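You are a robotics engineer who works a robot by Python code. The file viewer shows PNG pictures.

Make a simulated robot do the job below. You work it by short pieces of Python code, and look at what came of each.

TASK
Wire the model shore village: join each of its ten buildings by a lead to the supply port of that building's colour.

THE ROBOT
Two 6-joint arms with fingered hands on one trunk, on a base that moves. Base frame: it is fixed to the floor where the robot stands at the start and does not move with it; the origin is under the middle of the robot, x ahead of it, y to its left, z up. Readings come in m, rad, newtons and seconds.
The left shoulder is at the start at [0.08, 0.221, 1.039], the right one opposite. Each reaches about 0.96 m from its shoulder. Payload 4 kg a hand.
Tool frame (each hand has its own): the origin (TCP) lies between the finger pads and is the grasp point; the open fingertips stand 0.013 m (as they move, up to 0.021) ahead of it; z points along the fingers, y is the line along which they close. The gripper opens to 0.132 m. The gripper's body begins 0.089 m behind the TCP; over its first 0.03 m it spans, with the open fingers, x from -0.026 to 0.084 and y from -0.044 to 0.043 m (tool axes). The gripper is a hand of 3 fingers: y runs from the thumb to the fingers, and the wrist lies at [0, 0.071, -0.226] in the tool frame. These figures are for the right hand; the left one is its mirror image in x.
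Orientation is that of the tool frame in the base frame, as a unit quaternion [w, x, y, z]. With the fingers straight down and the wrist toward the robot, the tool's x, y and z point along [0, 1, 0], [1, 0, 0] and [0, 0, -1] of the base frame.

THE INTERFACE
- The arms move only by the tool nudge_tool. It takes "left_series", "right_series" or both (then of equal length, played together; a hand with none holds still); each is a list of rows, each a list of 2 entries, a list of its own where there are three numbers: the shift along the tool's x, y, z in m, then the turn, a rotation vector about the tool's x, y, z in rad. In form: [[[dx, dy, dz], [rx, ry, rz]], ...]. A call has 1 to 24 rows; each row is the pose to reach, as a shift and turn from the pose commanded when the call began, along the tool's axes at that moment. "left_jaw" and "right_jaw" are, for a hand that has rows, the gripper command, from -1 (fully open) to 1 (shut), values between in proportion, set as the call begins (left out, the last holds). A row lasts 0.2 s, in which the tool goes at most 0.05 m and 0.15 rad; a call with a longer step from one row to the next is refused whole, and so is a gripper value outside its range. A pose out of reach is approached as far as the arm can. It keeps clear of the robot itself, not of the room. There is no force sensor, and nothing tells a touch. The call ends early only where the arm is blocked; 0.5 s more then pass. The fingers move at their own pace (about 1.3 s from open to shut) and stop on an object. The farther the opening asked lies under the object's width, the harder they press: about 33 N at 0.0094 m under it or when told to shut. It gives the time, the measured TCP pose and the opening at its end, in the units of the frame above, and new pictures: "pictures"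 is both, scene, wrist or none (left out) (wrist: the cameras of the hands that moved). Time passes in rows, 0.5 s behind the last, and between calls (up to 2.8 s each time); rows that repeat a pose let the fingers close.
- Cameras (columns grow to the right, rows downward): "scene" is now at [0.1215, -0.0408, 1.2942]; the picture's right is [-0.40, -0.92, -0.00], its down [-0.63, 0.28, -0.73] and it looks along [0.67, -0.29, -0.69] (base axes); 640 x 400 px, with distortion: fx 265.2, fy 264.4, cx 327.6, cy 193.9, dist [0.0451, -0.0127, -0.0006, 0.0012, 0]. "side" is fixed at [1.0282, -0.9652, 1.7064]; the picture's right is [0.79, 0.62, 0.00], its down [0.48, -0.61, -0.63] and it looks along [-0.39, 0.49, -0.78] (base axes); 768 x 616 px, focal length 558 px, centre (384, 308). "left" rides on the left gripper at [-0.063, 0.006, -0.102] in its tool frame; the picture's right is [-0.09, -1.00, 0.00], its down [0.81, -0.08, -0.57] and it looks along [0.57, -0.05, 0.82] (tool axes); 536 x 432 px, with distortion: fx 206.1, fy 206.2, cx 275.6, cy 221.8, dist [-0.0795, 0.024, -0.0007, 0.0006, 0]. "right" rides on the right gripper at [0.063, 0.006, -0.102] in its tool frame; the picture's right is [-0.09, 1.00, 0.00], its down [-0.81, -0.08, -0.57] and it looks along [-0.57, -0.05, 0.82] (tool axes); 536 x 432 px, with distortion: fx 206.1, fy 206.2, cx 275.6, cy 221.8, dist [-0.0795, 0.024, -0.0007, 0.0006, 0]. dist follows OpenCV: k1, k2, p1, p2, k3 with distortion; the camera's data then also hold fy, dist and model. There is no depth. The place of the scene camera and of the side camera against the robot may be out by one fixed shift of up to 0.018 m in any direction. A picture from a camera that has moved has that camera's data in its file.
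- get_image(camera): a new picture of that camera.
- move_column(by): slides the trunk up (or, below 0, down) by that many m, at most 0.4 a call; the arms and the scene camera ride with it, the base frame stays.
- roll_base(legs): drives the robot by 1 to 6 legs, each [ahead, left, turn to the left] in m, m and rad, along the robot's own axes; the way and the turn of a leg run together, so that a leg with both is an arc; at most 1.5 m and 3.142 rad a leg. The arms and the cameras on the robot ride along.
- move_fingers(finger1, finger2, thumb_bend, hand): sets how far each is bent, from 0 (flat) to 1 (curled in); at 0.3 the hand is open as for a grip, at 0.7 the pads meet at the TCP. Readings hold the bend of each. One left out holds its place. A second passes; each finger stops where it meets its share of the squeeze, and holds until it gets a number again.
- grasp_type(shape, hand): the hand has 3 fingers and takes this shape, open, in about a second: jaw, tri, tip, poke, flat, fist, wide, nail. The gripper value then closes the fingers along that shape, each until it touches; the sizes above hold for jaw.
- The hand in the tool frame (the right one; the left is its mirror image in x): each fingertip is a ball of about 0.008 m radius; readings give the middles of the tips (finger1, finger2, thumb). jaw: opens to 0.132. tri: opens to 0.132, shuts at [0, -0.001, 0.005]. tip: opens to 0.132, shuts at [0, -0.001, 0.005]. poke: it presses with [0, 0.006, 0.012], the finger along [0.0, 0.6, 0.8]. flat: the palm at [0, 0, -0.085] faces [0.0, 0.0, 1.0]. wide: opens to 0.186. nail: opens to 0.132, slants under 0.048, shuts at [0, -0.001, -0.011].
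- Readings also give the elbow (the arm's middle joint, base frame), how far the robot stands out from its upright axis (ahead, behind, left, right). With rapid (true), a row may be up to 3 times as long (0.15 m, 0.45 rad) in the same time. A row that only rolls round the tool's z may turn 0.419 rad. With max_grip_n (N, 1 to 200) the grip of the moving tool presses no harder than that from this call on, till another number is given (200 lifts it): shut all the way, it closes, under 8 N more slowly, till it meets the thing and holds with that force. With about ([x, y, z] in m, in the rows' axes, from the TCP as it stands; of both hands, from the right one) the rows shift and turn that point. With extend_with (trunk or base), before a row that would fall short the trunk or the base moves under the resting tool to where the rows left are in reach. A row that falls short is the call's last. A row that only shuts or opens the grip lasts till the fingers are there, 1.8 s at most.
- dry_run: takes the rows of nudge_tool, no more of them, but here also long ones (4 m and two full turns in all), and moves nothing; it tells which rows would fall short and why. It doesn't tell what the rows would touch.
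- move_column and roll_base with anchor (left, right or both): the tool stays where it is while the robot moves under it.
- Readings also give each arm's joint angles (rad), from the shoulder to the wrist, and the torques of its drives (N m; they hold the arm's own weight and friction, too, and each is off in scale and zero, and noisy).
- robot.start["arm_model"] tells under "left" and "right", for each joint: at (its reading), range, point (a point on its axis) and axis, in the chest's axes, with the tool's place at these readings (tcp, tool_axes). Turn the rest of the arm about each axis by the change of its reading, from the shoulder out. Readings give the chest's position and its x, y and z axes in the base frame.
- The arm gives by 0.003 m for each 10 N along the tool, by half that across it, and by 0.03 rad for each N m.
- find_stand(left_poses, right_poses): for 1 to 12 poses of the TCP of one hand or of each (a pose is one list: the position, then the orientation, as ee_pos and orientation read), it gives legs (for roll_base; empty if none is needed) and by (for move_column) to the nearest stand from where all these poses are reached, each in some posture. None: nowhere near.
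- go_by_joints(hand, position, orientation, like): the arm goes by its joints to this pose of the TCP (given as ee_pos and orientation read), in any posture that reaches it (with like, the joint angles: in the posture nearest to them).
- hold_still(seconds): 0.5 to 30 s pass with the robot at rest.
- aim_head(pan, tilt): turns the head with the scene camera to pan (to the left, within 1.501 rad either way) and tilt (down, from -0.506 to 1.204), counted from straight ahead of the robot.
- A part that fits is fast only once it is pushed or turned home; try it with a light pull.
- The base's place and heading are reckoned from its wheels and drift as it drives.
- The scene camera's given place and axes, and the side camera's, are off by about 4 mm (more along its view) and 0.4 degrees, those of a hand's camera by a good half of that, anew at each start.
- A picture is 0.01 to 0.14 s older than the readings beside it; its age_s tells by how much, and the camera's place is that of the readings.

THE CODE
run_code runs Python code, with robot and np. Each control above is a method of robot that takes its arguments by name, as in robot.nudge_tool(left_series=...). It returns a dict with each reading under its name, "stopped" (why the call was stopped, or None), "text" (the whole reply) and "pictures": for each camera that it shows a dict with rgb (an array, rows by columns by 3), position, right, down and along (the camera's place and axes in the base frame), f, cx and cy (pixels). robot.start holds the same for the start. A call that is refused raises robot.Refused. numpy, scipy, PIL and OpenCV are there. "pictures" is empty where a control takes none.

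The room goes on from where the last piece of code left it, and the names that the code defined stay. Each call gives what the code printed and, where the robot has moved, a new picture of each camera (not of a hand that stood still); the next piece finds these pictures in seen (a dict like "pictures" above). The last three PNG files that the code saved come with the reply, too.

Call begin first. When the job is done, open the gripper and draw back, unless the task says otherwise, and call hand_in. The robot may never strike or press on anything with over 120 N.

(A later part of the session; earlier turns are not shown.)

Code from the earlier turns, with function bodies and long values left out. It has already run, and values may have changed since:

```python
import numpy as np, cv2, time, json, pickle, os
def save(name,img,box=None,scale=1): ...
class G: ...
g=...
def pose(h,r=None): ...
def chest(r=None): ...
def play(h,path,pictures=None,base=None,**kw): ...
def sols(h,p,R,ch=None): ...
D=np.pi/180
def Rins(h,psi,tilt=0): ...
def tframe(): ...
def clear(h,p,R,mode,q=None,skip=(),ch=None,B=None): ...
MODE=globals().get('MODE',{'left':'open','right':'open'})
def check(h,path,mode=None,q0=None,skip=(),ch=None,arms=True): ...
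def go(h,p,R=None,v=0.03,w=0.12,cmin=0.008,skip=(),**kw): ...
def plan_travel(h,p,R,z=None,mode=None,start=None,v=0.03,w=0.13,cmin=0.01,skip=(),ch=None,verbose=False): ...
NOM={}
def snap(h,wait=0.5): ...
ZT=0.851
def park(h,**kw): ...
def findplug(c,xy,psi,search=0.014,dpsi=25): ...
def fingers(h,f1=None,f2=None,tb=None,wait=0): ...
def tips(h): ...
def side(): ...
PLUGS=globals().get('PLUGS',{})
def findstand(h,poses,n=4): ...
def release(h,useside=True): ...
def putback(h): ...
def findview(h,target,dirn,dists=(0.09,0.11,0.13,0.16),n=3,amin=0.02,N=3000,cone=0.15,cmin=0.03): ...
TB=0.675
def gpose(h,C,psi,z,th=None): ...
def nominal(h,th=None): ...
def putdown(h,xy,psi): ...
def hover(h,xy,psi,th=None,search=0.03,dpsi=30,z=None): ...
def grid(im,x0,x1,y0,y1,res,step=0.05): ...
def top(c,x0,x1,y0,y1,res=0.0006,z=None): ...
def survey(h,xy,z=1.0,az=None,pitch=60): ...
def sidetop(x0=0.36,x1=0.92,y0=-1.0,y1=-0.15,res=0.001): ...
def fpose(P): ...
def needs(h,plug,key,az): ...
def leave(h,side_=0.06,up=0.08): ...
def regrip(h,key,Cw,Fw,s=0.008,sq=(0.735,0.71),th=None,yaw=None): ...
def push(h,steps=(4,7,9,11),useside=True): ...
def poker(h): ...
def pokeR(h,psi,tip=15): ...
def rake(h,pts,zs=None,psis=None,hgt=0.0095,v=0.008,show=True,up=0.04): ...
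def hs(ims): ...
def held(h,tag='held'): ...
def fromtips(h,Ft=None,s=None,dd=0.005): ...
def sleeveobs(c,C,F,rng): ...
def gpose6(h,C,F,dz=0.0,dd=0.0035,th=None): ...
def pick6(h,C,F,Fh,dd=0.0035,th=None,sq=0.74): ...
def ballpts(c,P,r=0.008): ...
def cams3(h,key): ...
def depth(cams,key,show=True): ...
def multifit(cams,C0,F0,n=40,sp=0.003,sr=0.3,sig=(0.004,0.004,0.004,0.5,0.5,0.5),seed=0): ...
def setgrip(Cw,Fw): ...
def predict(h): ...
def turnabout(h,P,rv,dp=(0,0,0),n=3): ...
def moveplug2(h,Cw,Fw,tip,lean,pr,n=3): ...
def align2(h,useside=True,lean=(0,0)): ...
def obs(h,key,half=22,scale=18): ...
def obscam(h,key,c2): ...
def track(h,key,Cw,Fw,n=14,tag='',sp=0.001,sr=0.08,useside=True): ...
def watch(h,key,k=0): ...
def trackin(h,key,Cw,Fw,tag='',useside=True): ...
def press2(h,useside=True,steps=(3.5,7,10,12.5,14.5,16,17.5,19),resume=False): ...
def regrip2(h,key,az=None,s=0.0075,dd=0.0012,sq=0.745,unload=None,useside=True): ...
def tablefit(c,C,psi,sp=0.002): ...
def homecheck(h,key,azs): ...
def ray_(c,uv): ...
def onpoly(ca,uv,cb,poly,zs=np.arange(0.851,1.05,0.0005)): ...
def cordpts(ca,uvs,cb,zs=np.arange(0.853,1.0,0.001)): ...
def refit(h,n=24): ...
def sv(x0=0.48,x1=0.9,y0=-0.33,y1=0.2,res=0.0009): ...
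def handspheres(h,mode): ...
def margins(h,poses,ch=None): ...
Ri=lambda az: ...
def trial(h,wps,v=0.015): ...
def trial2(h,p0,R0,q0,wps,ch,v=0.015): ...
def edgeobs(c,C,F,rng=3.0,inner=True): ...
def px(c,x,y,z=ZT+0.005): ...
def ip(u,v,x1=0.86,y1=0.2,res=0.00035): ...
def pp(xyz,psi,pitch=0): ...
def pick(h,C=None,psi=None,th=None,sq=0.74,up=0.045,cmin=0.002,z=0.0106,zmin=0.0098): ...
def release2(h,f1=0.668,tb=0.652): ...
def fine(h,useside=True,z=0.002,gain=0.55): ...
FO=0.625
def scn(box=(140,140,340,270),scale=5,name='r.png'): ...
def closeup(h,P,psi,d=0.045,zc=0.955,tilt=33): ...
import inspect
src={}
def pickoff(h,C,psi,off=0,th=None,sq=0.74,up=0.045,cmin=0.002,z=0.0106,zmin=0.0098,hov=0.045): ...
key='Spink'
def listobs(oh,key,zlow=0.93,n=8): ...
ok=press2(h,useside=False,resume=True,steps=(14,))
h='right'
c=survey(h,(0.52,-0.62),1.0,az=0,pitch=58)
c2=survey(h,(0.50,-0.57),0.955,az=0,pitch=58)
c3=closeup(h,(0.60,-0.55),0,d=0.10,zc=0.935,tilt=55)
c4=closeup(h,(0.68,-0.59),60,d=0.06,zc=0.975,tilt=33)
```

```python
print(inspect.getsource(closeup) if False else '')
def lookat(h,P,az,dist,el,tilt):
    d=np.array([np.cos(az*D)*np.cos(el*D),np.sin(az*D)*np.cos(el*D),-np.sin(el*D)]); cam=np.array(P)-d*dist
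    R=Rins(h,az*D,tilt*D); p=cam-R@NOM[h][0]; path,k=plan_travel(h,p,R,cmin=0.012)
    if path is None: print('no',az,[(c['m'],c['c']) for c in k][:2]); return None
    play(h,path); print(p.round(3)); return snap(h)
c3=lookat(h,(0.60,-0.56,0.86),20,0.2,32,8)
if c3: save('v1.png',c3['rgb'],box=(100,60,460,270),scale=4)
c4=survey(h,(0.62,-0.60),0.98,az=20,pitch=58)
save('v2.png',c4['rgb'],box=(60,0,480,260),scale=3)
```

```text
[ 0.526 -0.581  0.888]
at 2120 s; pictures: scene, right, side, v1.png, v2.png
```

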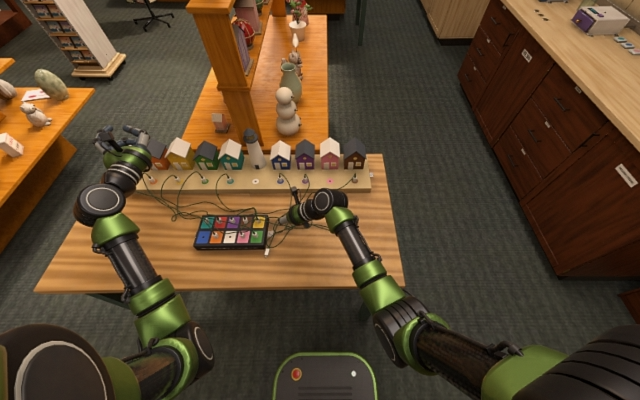

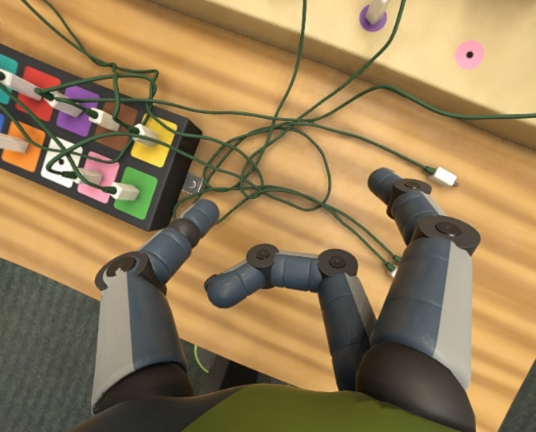

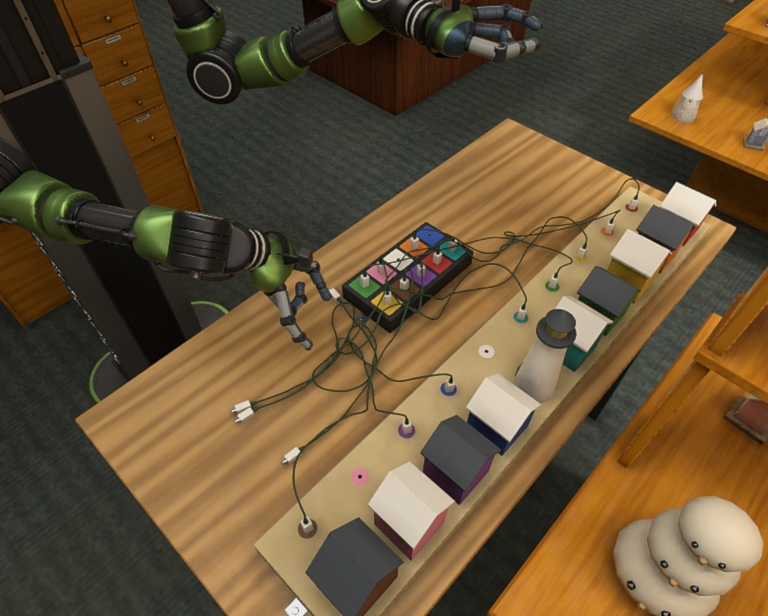

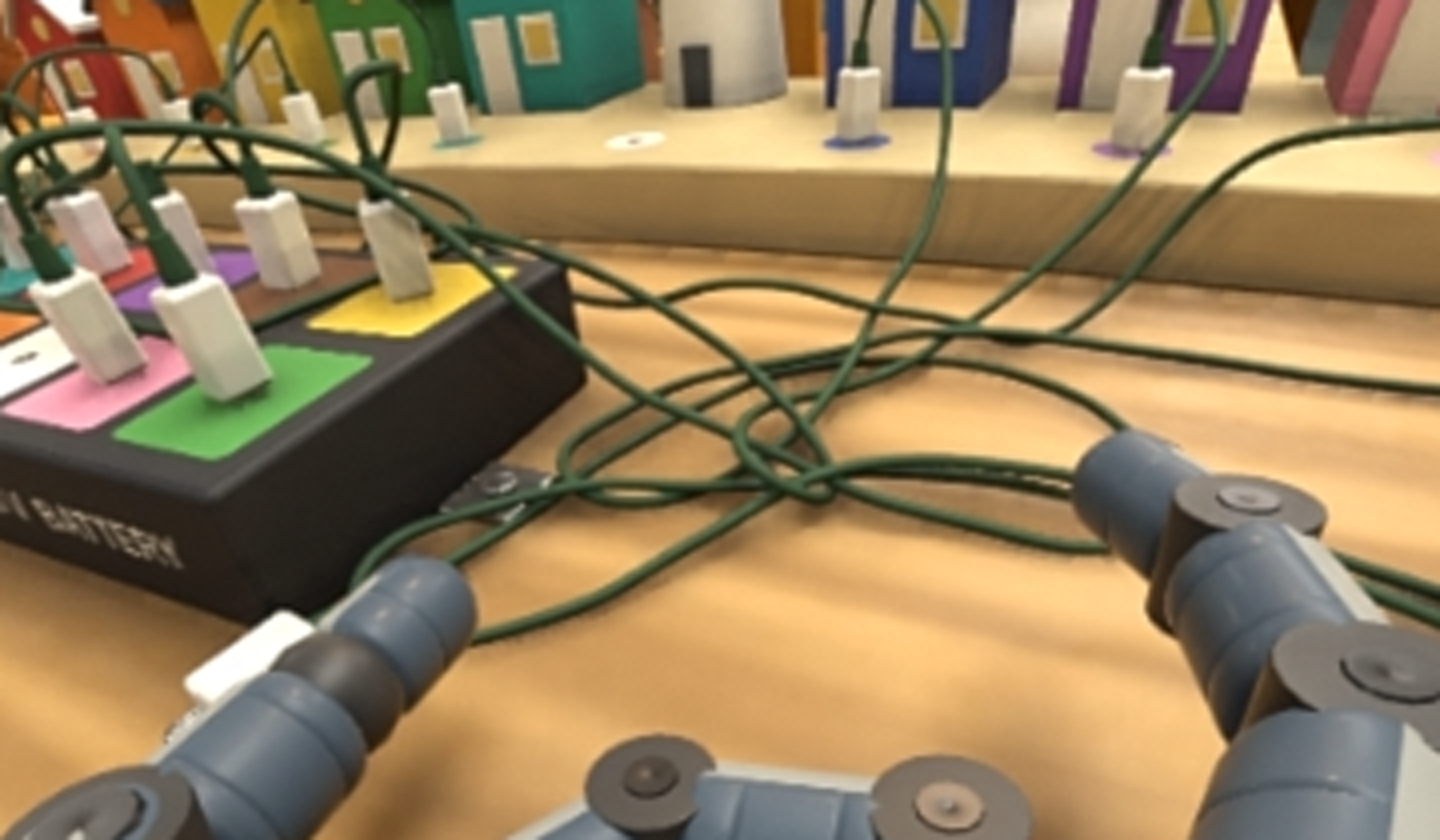

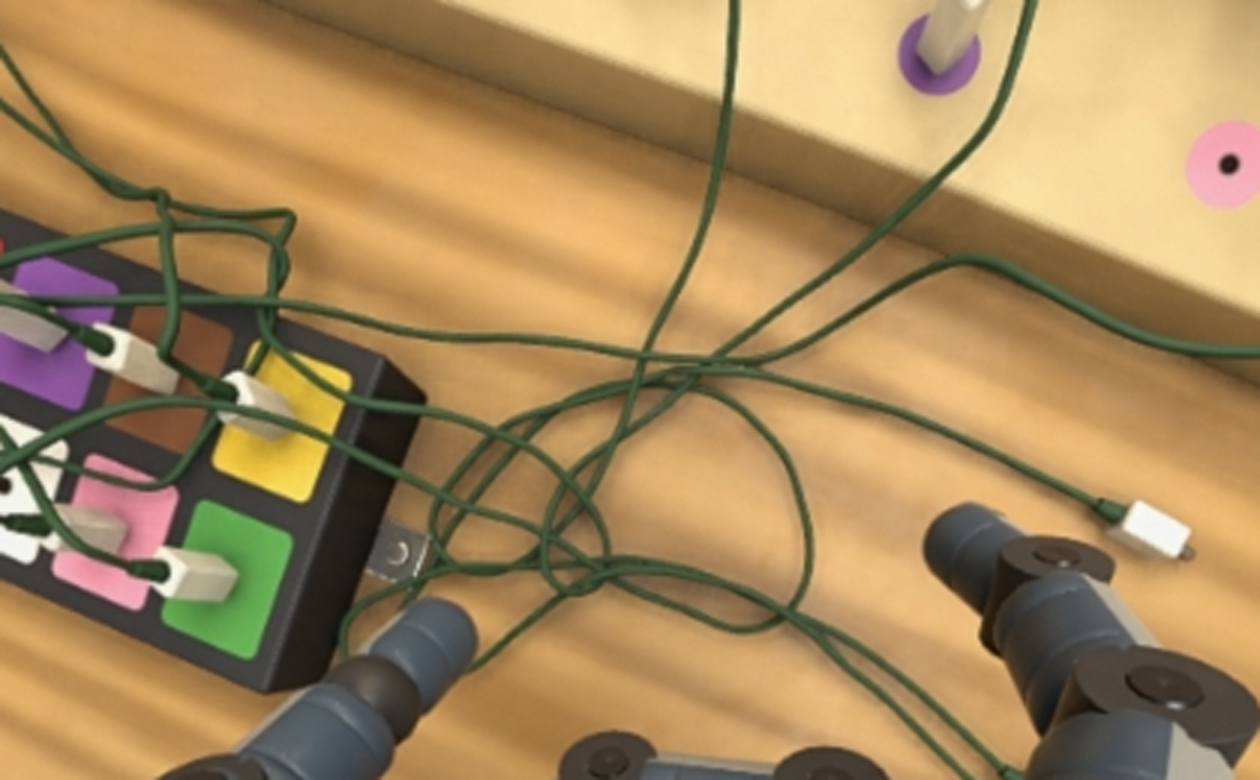

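```python
PLUGS['Ab']=findplug(c2,(0.519,-0.487),168*D,0.008,15)[:2]; print(PLUGS['Ab'][0],PLUGS['Ab'][1]/D)
poker(h)
rake(h,[(0.514,-0.467),(0.514,-0.52),(0.509,-0.56),(0.505,-0.59)],v=0.005)
c=survey(h,(0.50,-0.58),0.96,az=0,pitch=58)
save('v1.png',top(c,0.46,0.70,-0.72,-0.47,0.0003))
```

```text
[ 0.5195 -0.4868  0.857 ] 164.48068072835622
Traceback (most recent call last):
  File "code326", line 3, in <module>
    rake(h,[(0.514,-0.467),(0.514,-0.52),(0.509,-0.56),(0.505,-0.59)],v=0.005)
    ~~~~^^^^^^^^^^^^^^^^^^^^^^^^^^^^^^^^^^^^^^^^^^^^^^^^^^^^^^^^^^^^^^^^^^^^^^
TypeError: 'NoneType' object is not subscriptable
at 2122 s; pictures: scene, right, side
```

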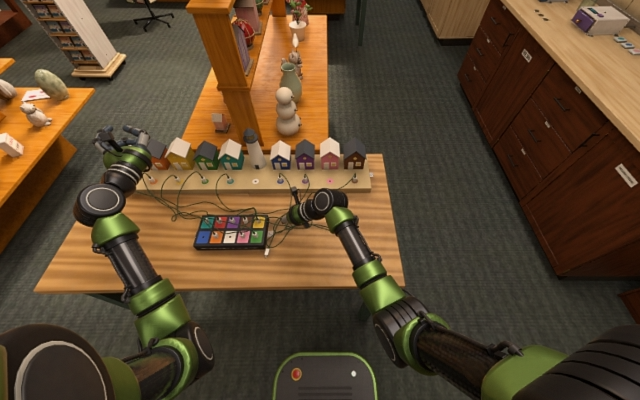

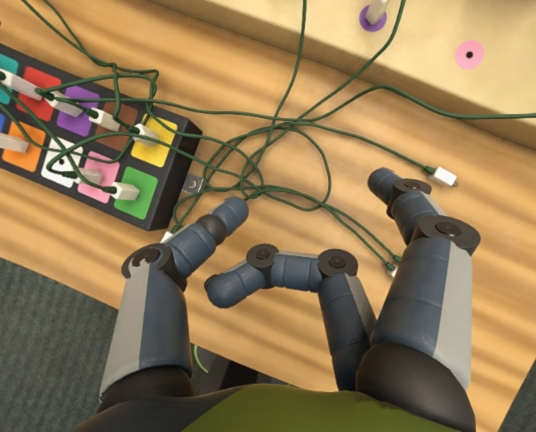

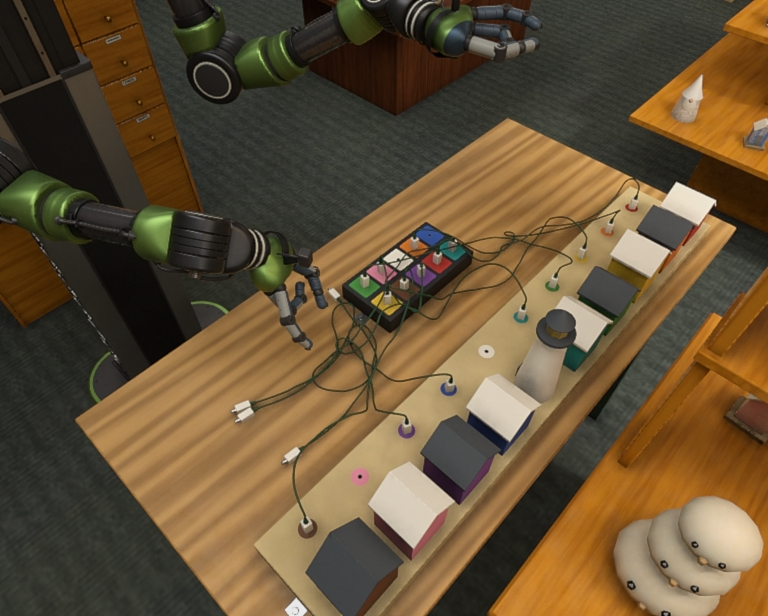

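```python
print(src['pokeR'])
f1=tips(h)[0]
for P0 in [(0.514,-0.467),(0.509,-0.466)]:
  for psi in range(-180,180,20):
    R=pokeR(h,psi*D); P=np.array([P0[0],P0[1],ZT+0.0095]); so=[(m,q) for m,q in sols(h,P-R@f1,R) if q[5]<0]
    if so and so[0][0]>0.05: print(P0,psi,round(so[0][0],2),clear(h,P-R@f1,R,MODE[h],skip=('table',)))
```

```text
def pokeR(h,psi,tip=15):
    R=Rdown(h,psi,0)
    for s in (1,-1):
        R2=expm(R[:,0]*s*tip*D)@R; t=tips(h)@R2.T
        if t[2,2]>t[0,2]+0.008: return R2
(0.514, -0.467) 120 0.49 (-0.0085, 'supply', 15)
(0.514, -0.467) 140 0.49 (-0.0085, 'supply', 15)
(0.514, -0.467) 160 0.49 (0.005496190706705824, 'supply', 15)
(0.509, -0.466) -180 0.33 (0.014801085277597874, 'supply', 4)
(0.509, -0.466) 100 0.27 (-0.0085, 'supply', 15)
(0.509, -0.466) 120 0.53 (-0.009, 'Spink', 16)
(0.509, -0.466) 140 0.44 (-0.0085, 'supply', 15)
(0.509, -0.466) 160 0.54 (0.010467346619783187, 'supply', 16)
at 2122 s; pictures: none, as the robot has not moved
```

```python
rake(h,[(0.512,-0.466),(0.514,-0.49),(0.516,-0.52),(0.512,-0.56),(0.508,-0.59)],v=0.005,psis=[180,170,165])
c=survey(h,(0.50,-0.58),0.96,az=0,pitch=58)
save('v1.png',top(c,0.46,0.70,-0.72,-0.47,0.0003))
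```

```text
rake psi 170
start err [ 0.3 -0.6 -0.1]
at 2140 s; pictures: scene, right, side, r.png, v1.png
```

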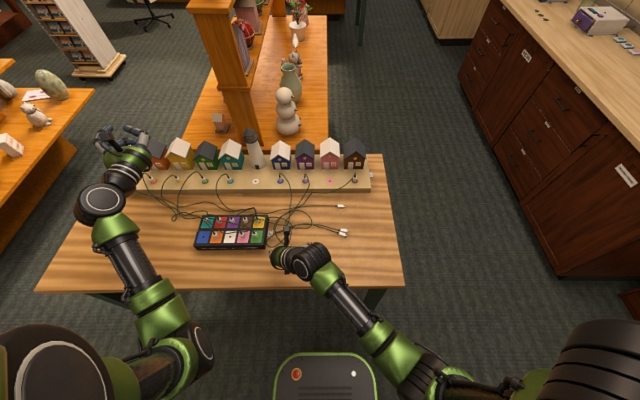

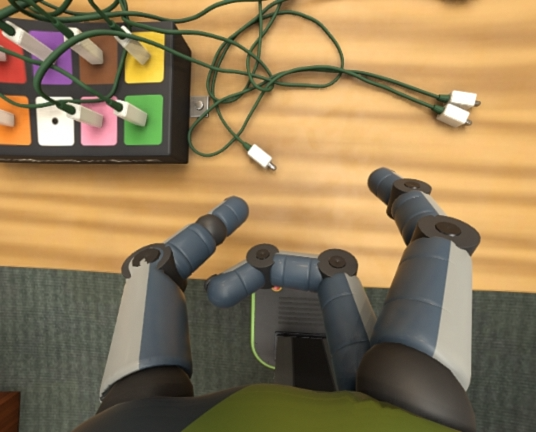

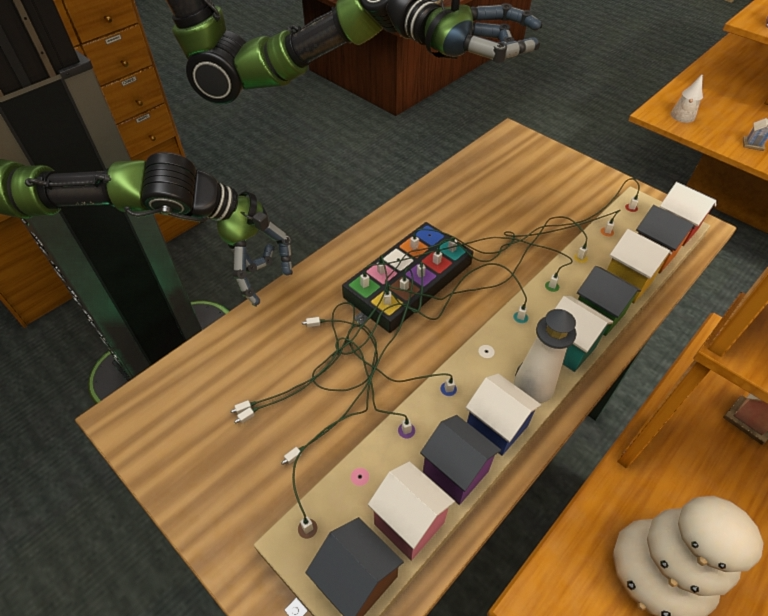

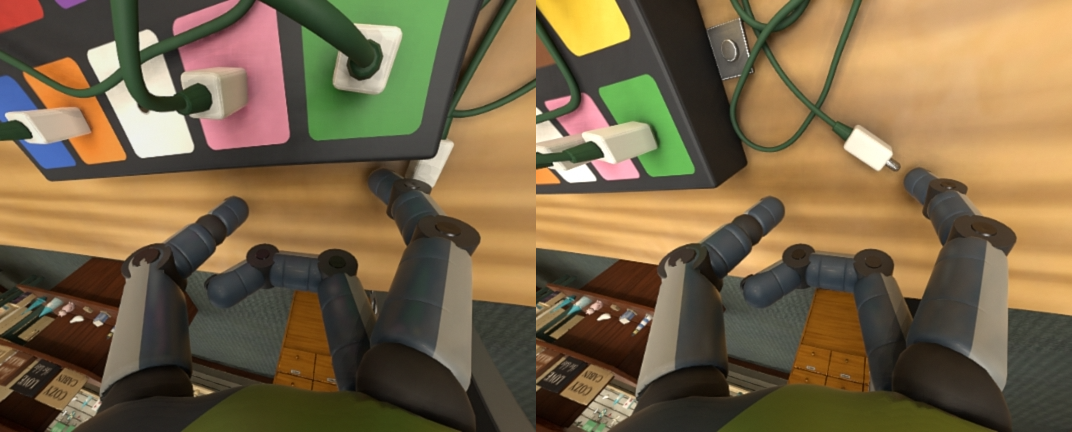

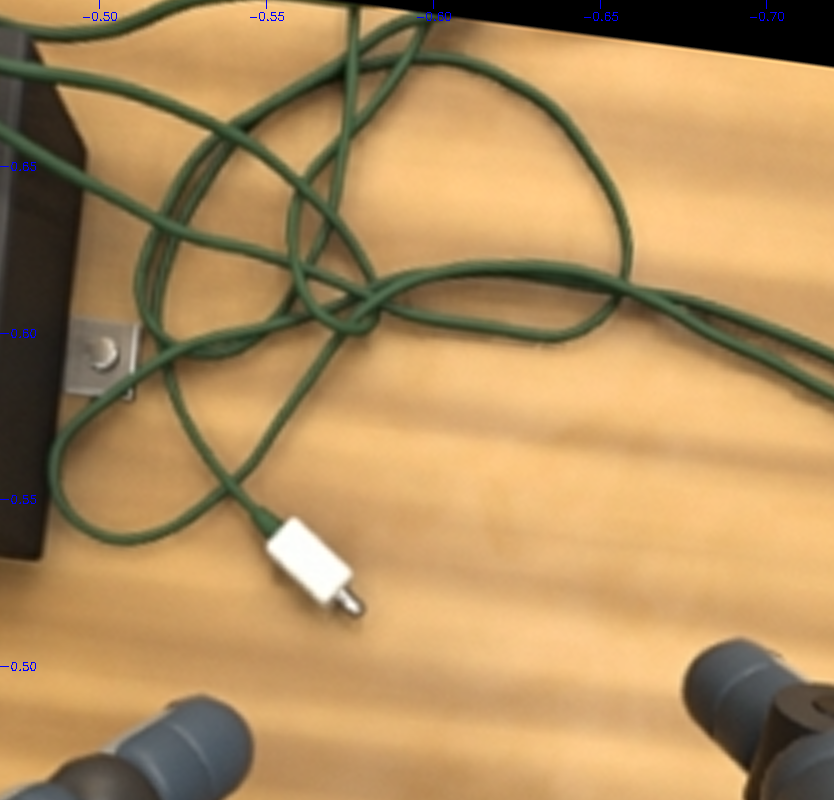

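```python
rake(h,[(0.535,-0.536),(0.536,-0.56),(0.528,-0.605)],v=0.005)
c=survey(h,(0.50,-0.58),0.96,az=0,pitch=58)
save('v1.png',top(c,0.46,0.70,-0.72,-0.47,0.0003))
```

```text
rake psi 80
start err [0.3 1.  2. ]
at 2167 s; pictures: scene, side, r.png, v1.png
```

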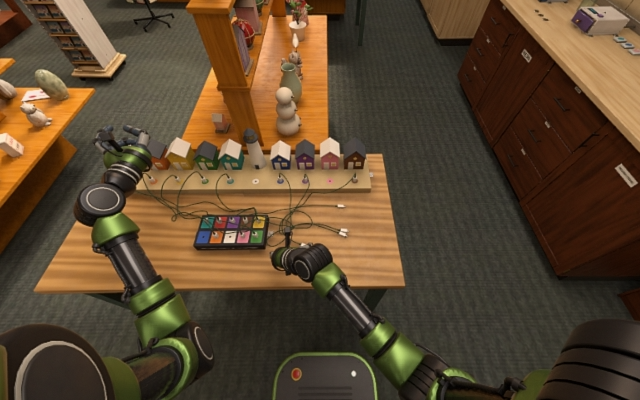

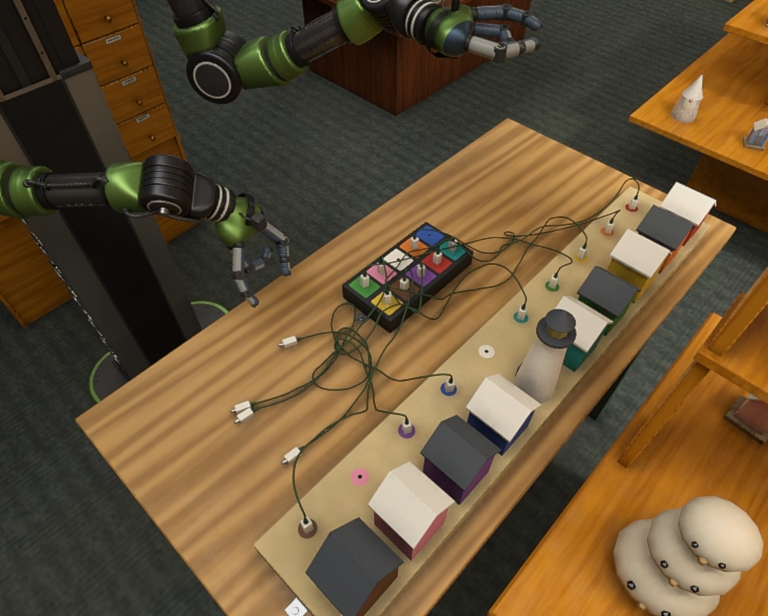

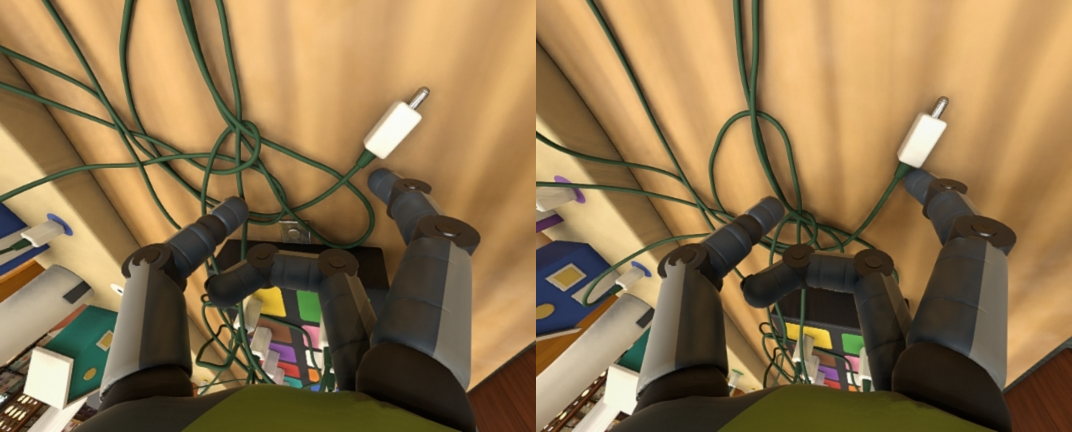

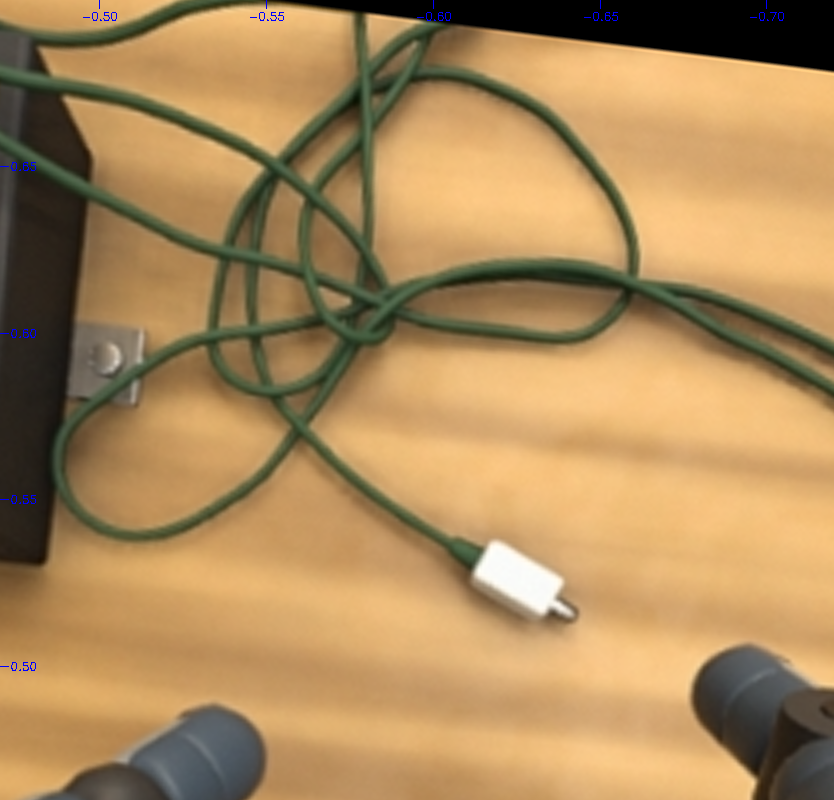

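```python
rake(h,[(0.556,-0.518),(0.53,-0.525),(0.50,-0.545),(0.482,-0.552)],v=0.005,psis=[180,170,160,-170])
c=survey(h,(0.48,-0.58),0.96,az=0,pitch=58)
save('v1.png',top(c,0.44,0.68,-0.72,-0.47,0.0003))
```

```text
Traceback (most recent call last):
  File "code330", line 1, in <module>
    rake(h,[(0.556,-0.518),(0.53,-0.525),(0.50,-0.545),(0.482,-0.552)],v=0.005,psis=[180,170,160,-170])
    ~~~~^^^^^^^^^^^^^^^^^^^^^^^^^^^^^^^^^^^^^^^^^^^^^^^^^^^^^^^^^^^^^^^^^^^^^^^^^^^^^^^^^^^^^^^^^^^^^^^
TypeError: 'NoneType' object is not subscriptable
at 2167 s; pictures: none, as the robot has not moved
```

```python
s='''
def rakeopts(h,pts,hgt=0.0095):
    f1=tips(h)[0]; P=[np.array([p[0],p[1],ZT+hgt]) for p in pts]
    for psi in range(-180,180,20):
        R=pokeR(h,psi*D); so=[(m,q) for m,q in sols(h,P[0]-R@f1,R) if q[5]<0]
        if not so or so[0][0]<0.1: continue
        k=check(h,[(p-R@f1+[0,0,dz],R) for p,dz in [(P[0],0.04)]+[(p,0) for p in P]+[(P[-1],0.04)]],q0=so[0][1],skip=('table',))
        print(psi,k['m'],k['c'],'cam',(P[0]-R@f1+R@NOM[h][0]).round(3),'thumb',(P[0]+R@(tips(h)[2]-f1)).round(3),'f2',(P[0]+R@(tips(h)[1]-f1)).round(3))
'''
open('/workdir/lib35.py','a').write(s); exec(s)
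rakeopts(h,[(0.556,-0.518),(0.53,-0.525),(0.50,-0.545),(0.482,-0.552)])
```

```text
100 0.253 (-0.0085, 'supply', 15) cam [ 0.593 -0.565  0.98 ] thumb [ 0.637 -0.492  0.883] f2 [ 0.621 -0.482  0.93 ]
120 0.122 (-0.012, 'Syellow', 18) cam [ 0.607 -0.549  0.98 ] thumb [ 0.624 -0.466  0.883] f2 [ 0.605 -0.462  0.93 ]
140 0.342 (-0.009, 'Sgreen', 9) cam [ 0.614 -0.53   0.98 ] thumb [ 0.602 -0.446  0.883] f2 [ 0.583 -0.448  0.93 ]
160 0.405 (-0.0095, 'Spink', 18) cam [ 0.615 -0.509  0.98 ] thumb [ 0.574 -0.435  0.883] f2 [ 0.557 -0.443  0.93 ]
at 2167 s; pictures: none, as the robot has not moved
```

```python
PLUGS['Ab']=findplug(c,(0.526,-0.625),-122*D,0.008,15)[:2]; print(PLUGS['Ab'][0],PLUGS['Ab'][1]/D)
park('right'); h='left'; poker(h)
rakeopts(h,[(0.556,-0.518),(0.53,-0.525),(0.50,-0.545),(0.482,-0.552)])
```

```text
[ 0.526  -0.6249  0.857 ] -120.22279218083006
-180 0.51 (0.0029, 'supply', 4) cam [ 0.608 -0.545  0.98 ] thumb [ 0.544 -0.6    0.884] f2 [ 0.533 -0.588  0.931]
-160 0.802 (0.0046, 'supply', 4) cam [ 0.614 -0.526  0.98 ] thumb [ 0.573 -0.6    0.884] f2 [ 0.558 -0.592  0.931]
-140 0.764 (0.0083, 'supply', 4) cam [ 0.613 -0.506  0.98 ] thumb [ 0.6   -0.589  0.884] f2 [ 0.583 -0.587  0.931]
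-120 0.218 (0.0134, 'supply', 4) cam [ 0.606 -0.487  0.98 ] thumb [ 0.621 -0.57   0.884] f2 [ 0.605 -0.573  0.931]
-80 0.592 (0.0109, 'supply', 16) cam [ 0.574 -0.462  0.98 ] thumb [ 0.639 -0.515  0.884] f2 [ 0.629 -0.529  0.931]
-60 0.901 (-0.0085, 'supply', 15) cam [ 0.554 -0.46   0.98 ] thumb [ 0.633 -0.487  0.884] f2 [ 0.629 -0.503  0.931]
-40 0.617 (-0.0095, 'Syellow', 17) cam [ 0.534 -0.464  0.98 ] thumb [ 0.618 -0.463  0.884] f2 [ 0.619 -0.479  0.931]
-20 0.344 (-0.0085, 'supply', 15) cam [ 0.517 -0.475  0.98 ] thumb [ 0.595 -0.445  0.884] f2 [ 0.602 -0.46   0.931]
0 0.093 (-0.0089, 'Spink', 18) cam [ 0.504 -0.491  0.98 ] thumb [ 0.568 -0.436  0.884] f2 [ 0.58  -0.448  0.931]
20 -0.13 (-0.0061, 'Sgreen', 9) cam [ 0.498 -0.51   0.98 ] thumb [ 0.539 -0.436  0.884] f2 [ 0.554 -0.444  0.931]
160 0.238 (0.0033, 'supply', 4) cam [ 0.595 -0.561  0.98 ] thumb [ 0.517 -0.591  0.884] f2 [ 0.51  -0.576  0.931]
at 2176 s; pictures: scene, right, left, side
```

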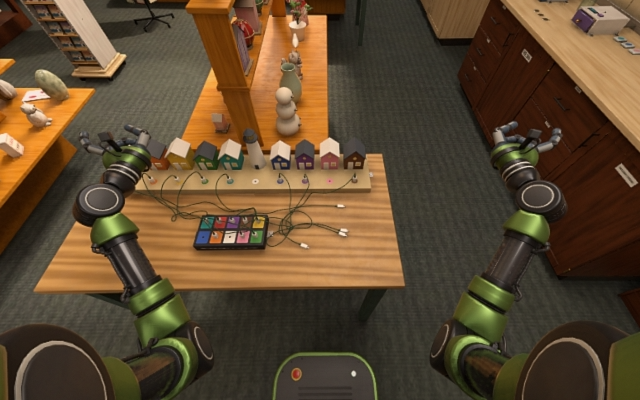

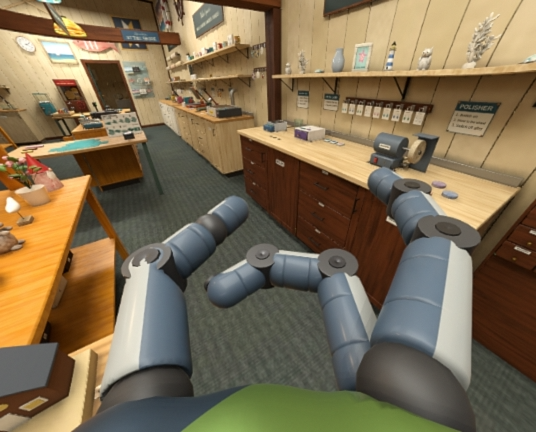

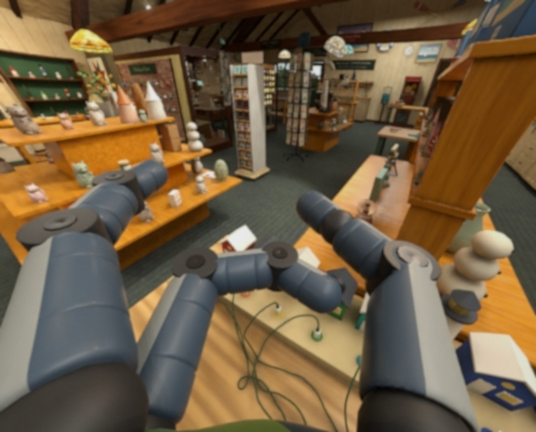

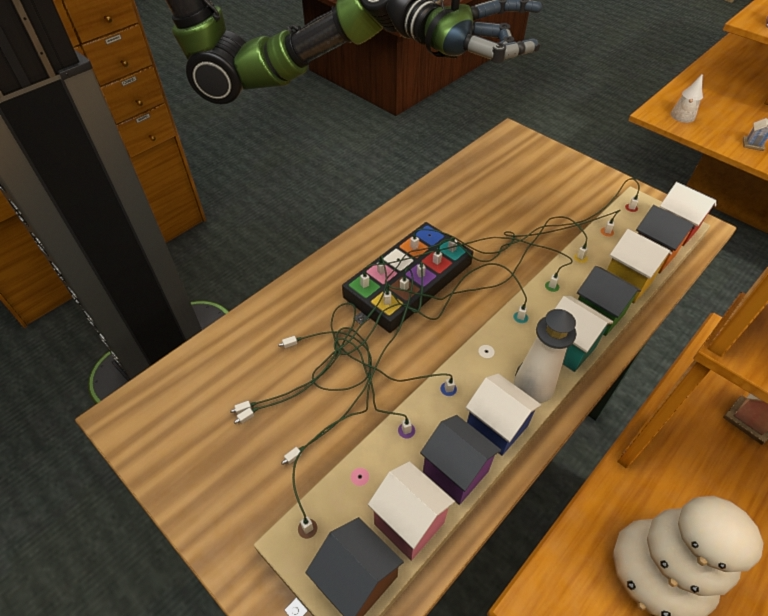

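```python
rake(h,[(0.560,-0.524),(0.53,-0.532),(0.50,-0.548),(0.482,-0.555)],v=0.005,psis=[-155,-150,-140])
park('left')
c=survey('right',(0.48,-0.58),0.96,az=0,pitch=58)
save('v1.png',top(c,0.44,0.68,-0.72,-0.47,0.0003))
```

```text
rake psi -155
start err [ 1.6 -0.3 -0.5]
at 2203 s; pictures: scene, right, left, side, r.png, v1.png
```

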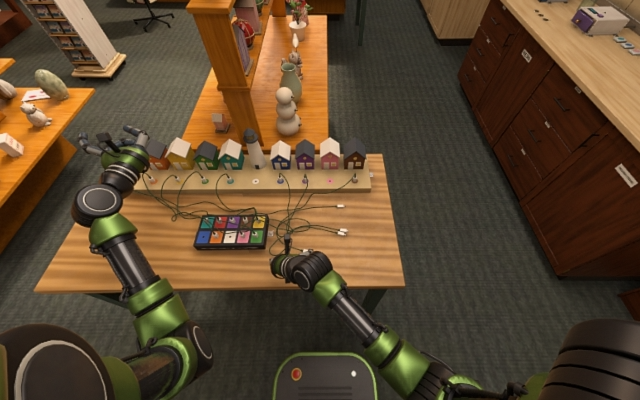

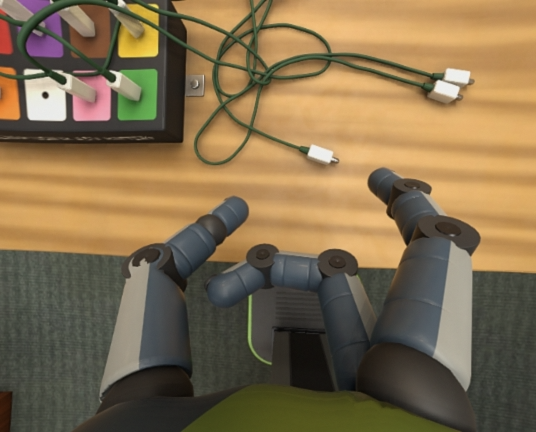

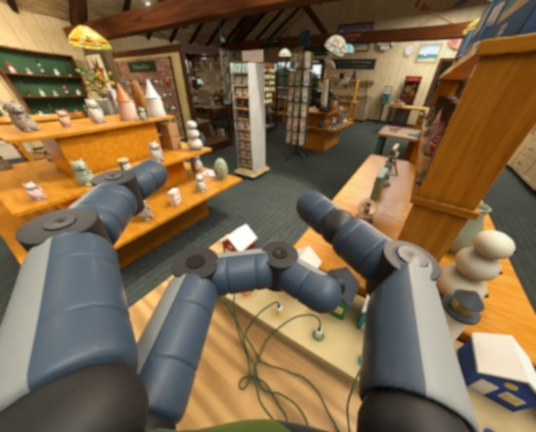

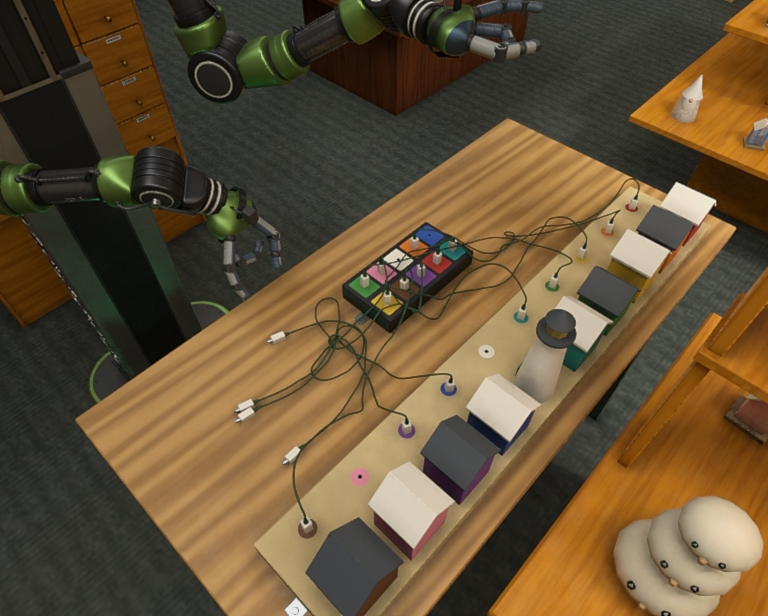

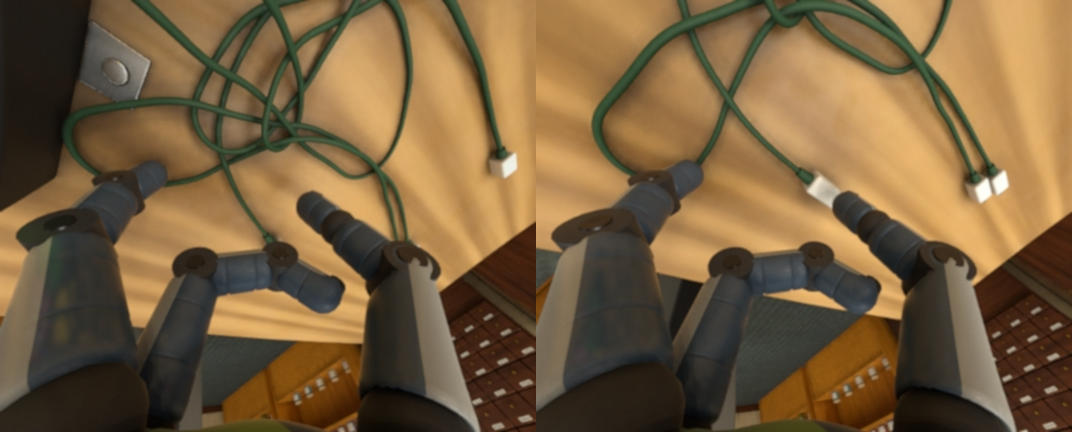

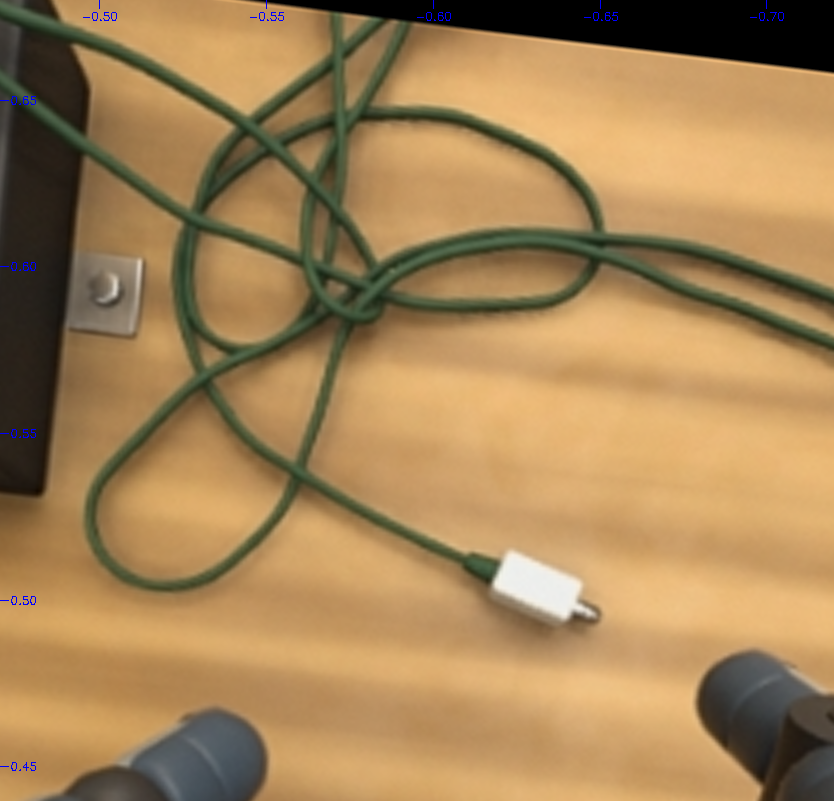

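```python
PLUGS['Ab']=findplug(c,(0.503,-0.631),-113*D,0.008,15)[:2]; print(PLUGS['Ab'][0],PLUGS['Ab'][1]/D)
o,Rt=tframe(); cc,Rc=chest(); print(Rt.T@(cc-o))
for nm,C,psi in [('Ab',PLUGS['Ab'][0],-113),('Ab',PLUGS['Ab'][0],-125),('B',np.array([0.575,-0.77,0.857]),-100),('B',np.array([0.575,-0.77,0.857]),-115),('E1',np.array([0.683,-0.785,0.857]),-100),('E1',np.array([0.683,-0.785,0.857]),-115)]:
    for hh in ('left','right'):
        ps=[gpose(hh,C,psi*D,0.0107),gpose(hh,C,psi*D,0.05)]
        print(nm,psi,hh,margins(hh,ps),findstand(hh,ps,2))
```

```text
[ 0.5037 -0.6305  0.857 ] -113.42565677503433
[-0.8093 -0.3393  1.5377]
Ab -113 left [0.06, 0.14] [(-0.3, 0.36, array([ 0.   ,  0.   , -0.198]), 1.34), (-0.296, 0.4, array([ 0.   ,  0.   , -0.238]), 1.3)]
Ab -113 right [-9, -9] [(0.093, 0.1, array([0.069, 0.539, 0.043]), 1.58)]
Ab -125 left [-0.08, -0.1] [(-0.24, 0.42, array([0.069, 0.189, 0.   ]), 1.538), (-0.234, 0.37, array([-0.   ,  0.239,  0.   ]), 1.538)]
Ab -125 right [-9, -9] []
B -100 left [0.82, 0.83] [(-0.35, 0.65, array([-0., -0., -0.]), 1.538), (-0.32, 0.64, array([-0.   , -0.   ,  0.002]), 1.54)]
B -100 right [-9, -9] []
B -115 left [0.23, 0.34] [(-0.312, 0.41, array([ 0.   ,  0.   , -0.078]), 1.46), (-0.308, 0.46, array([ 0.   ,  0.   , -0.118]), 1.42)]
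B -115 right [-9, -9] []
E1 -100 left [-9, -9] [(-0.312, 0.36, array([ 0.   ,  0.   , -0.078]), 1.46), (-0.308, 0.58, array([ 0.   ,  0.   , -0.118]), 1.42)]
E1 -100 right [-9, -9] []
E1 -115 left [-9, -9] [(-0.304, 0.35, array([ 0.   ,  0.   , -0.158]), 1.38), (-0.3, 0.41, array([ 0.   ,  0.   , -0.198]), 1.34)]
E1 -115 right [-9, -9] []
at 2203 s; pictures: none, as the robot has not moved
```

```python
fingers('right',FO,None,TB); park('right'); h='left'
for off in (0,6,10):
    ps=[gpose(h,PLUGS['Ab'][0],PLUGS['Ab'][1]+off*D,z) for z in (0.0107,0.045)]
    print(off,margins(h,ps),clear(h,*ps[0],'pinch',skip=('table',)),ps[0][0]+ps[0][1]@NOM[h][0],[q.round(2) for m,q in sols(h,*ps[0]) if q[5]<0])
for psi in (-40,-20,0):
    p,R=gpose(h,np.array([0.54,-0.538]),psi*D,0.013); print(psi,margins(h,[(p,R)]),clear(h,p,R,'pinch',skip=('table',)),[q.round(2) for m,q in sols(h,p,R) if q[5]<0])
```

```text
0 [0.05, 0.12] (0.022120405230023767, 'supply', 23) [ 0.5126 -0.5166  0.9127] [array([-0.07,  0.05,  0.  ,  1.32,  0.54, -0.79, -2.95])]
6 [0.2, 0.27] (0.028775355678250535, 'supply', 23) [ 0.5006 -0.5163  0.9127] [array([-0.08,  0.01,  0.  ,  1.36,  0.46, -0.74, -2.8 ])]
10 [0.32, 0.37] (0.03459943793429133, 'supply', 23) [ 0.4927 -0.5168  0.9127] [array([-0.09, -0.01,  0.  ,  1.39,  0.39, -0.71, -2.69])]
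-40 [1.02] (-0.012, 'supply', 18) [array([-0.2 , -0.14,  0.  ,  1.53, -0.66, -0.95, -0.99])]
-20 [0.74] (0.0032001000994100436, 'supply', 17) [array([-0.33, -0.08,  0.  ,  1.47, -0.76, -1.27, -0.59])]
0 [0.46] (0.018913124377167648, 'supply', 16) [array([-0.41,  0.02,  0.  ,  1.36, -0.73, -1.55, -0.27])]
at 2211 s; pictures: scene, right, side
```

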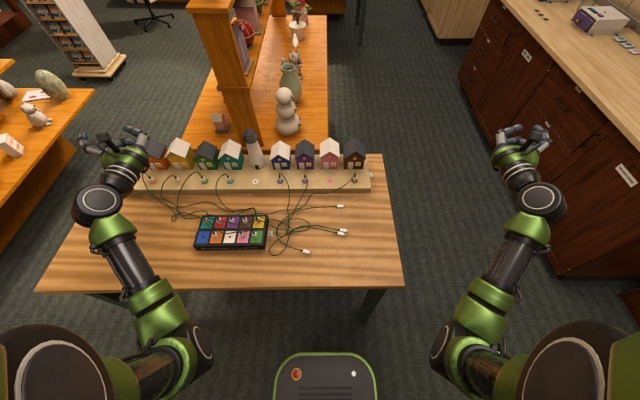

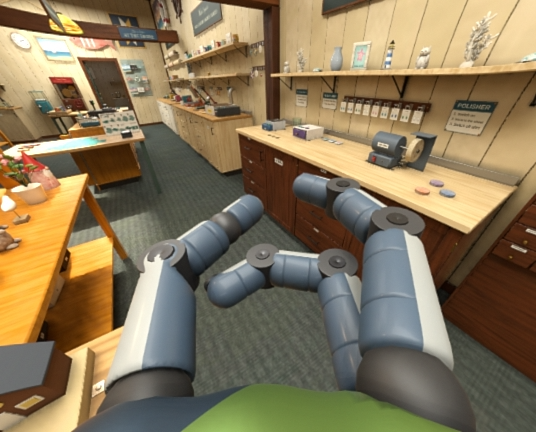

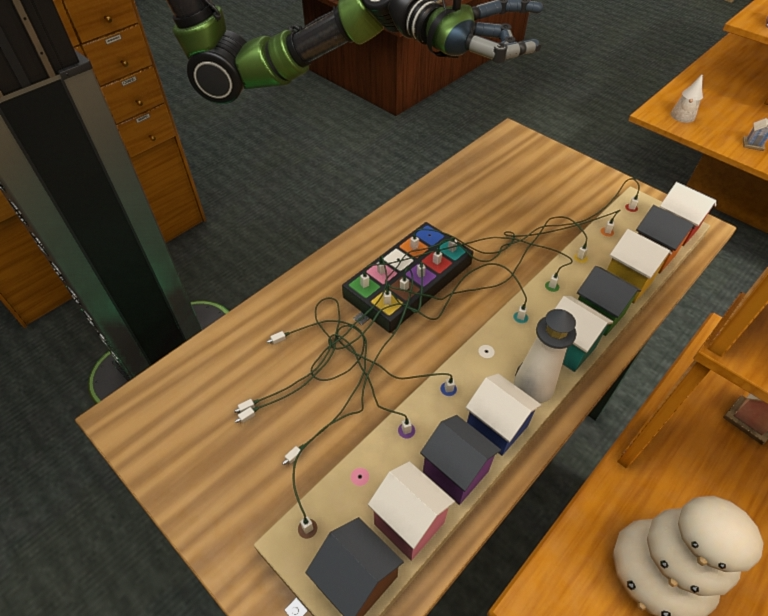

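```python
pickoff(h,*PLUGS['Ab'],off=6,up=0.02)
```

```text
plug [ 0.503  -0.6294  0.857 ] -113.83324755215625 136.7068634033203
tips [[-2.2, 20.7, -6.0], [-7.6, -15.2, -6.0]] sc 36 hz 12.3 err -1.6 1.0 1.6 [0.62, 1.0, 0.66]
tips [[-1.2, 19.7, -4.9], [-6.7, -16.1, -5.0]] sc 39 hz 11.0 err -0.7 -0.0 0.6 [0.62, 1.0, 0.68]
bend [0.72, 1.0, 0.65]
refit [22.6, 22.2, 22.1, 22.1, 22.1] [ 2.4 -0.1  0.9] [1.  3.1 3.1] tips [[-7.5, 12.2, -6.5], [-8.7, -11.4, -6.1]]
gap 23.7
at 2229 s; pictures: scene, left, side, p.png
```

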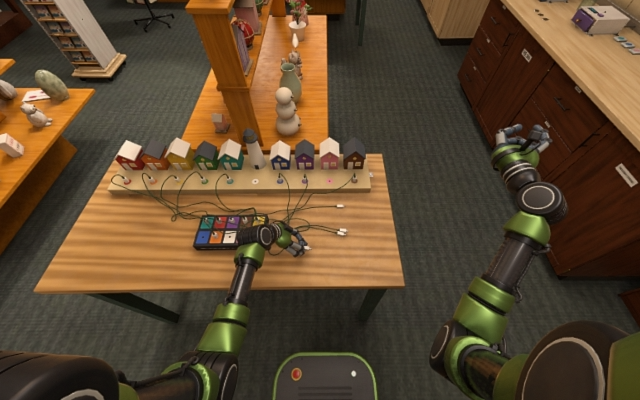

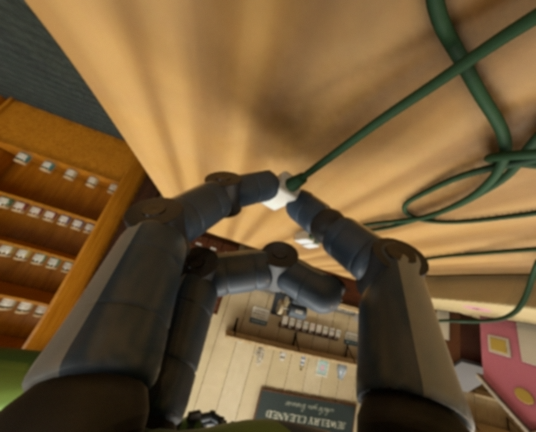

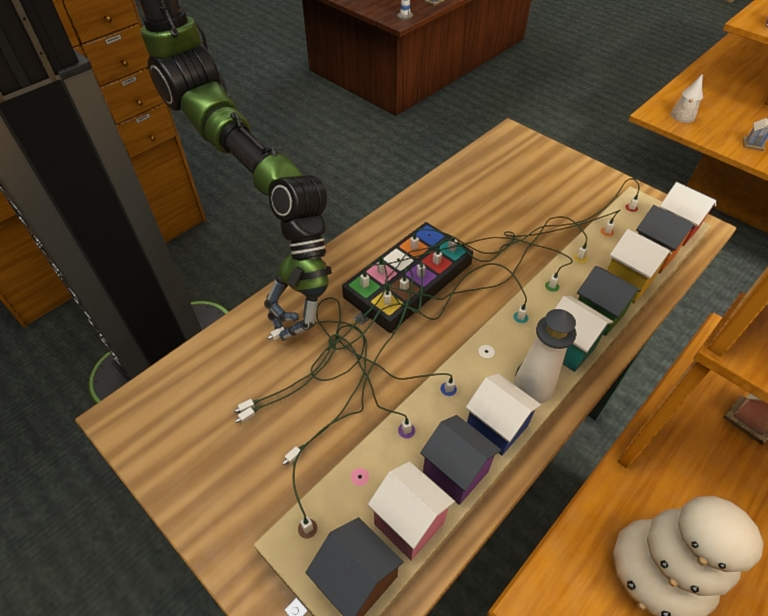

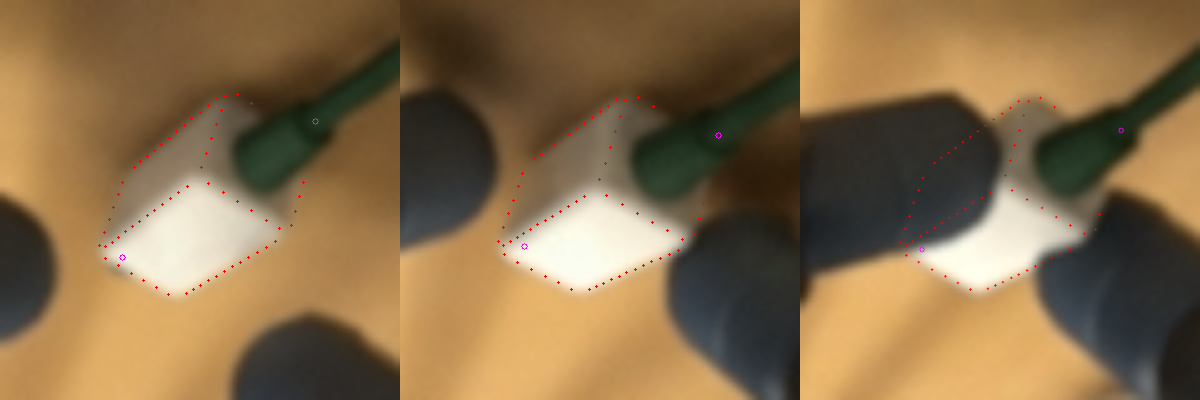

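```python
wps=[pp((0.508,-0.615,0.877),-80),pp((0.515,-0.595,0.877),-45),pp((0.527,-0.56,0.877),-15),pp((0.535,-0.538,0.877),-5)]
path,k=trial(h,wps,v=0.01); print(k)
assert k['m']>0.05 and k['c'][0]>0.004
play(h,path); c=snap(h); save('v1.png',top(c,0.44,0.68,-0.66,-0.44,0.0003)); save('v2.png',side()['rgb'],box=(230,240,410,420),scale=5)
```

```text
{'m': 0.38, 'c': (0.0223, 'table', 0), 'a': 0.3, 'q': array([-0.4063,  0.013 ,  0.    ,  1.4523, -0.681 , -1.6247, -0.3629])}
at 2234 s; pictures: scene, left, side, v1.png, v2.png
```

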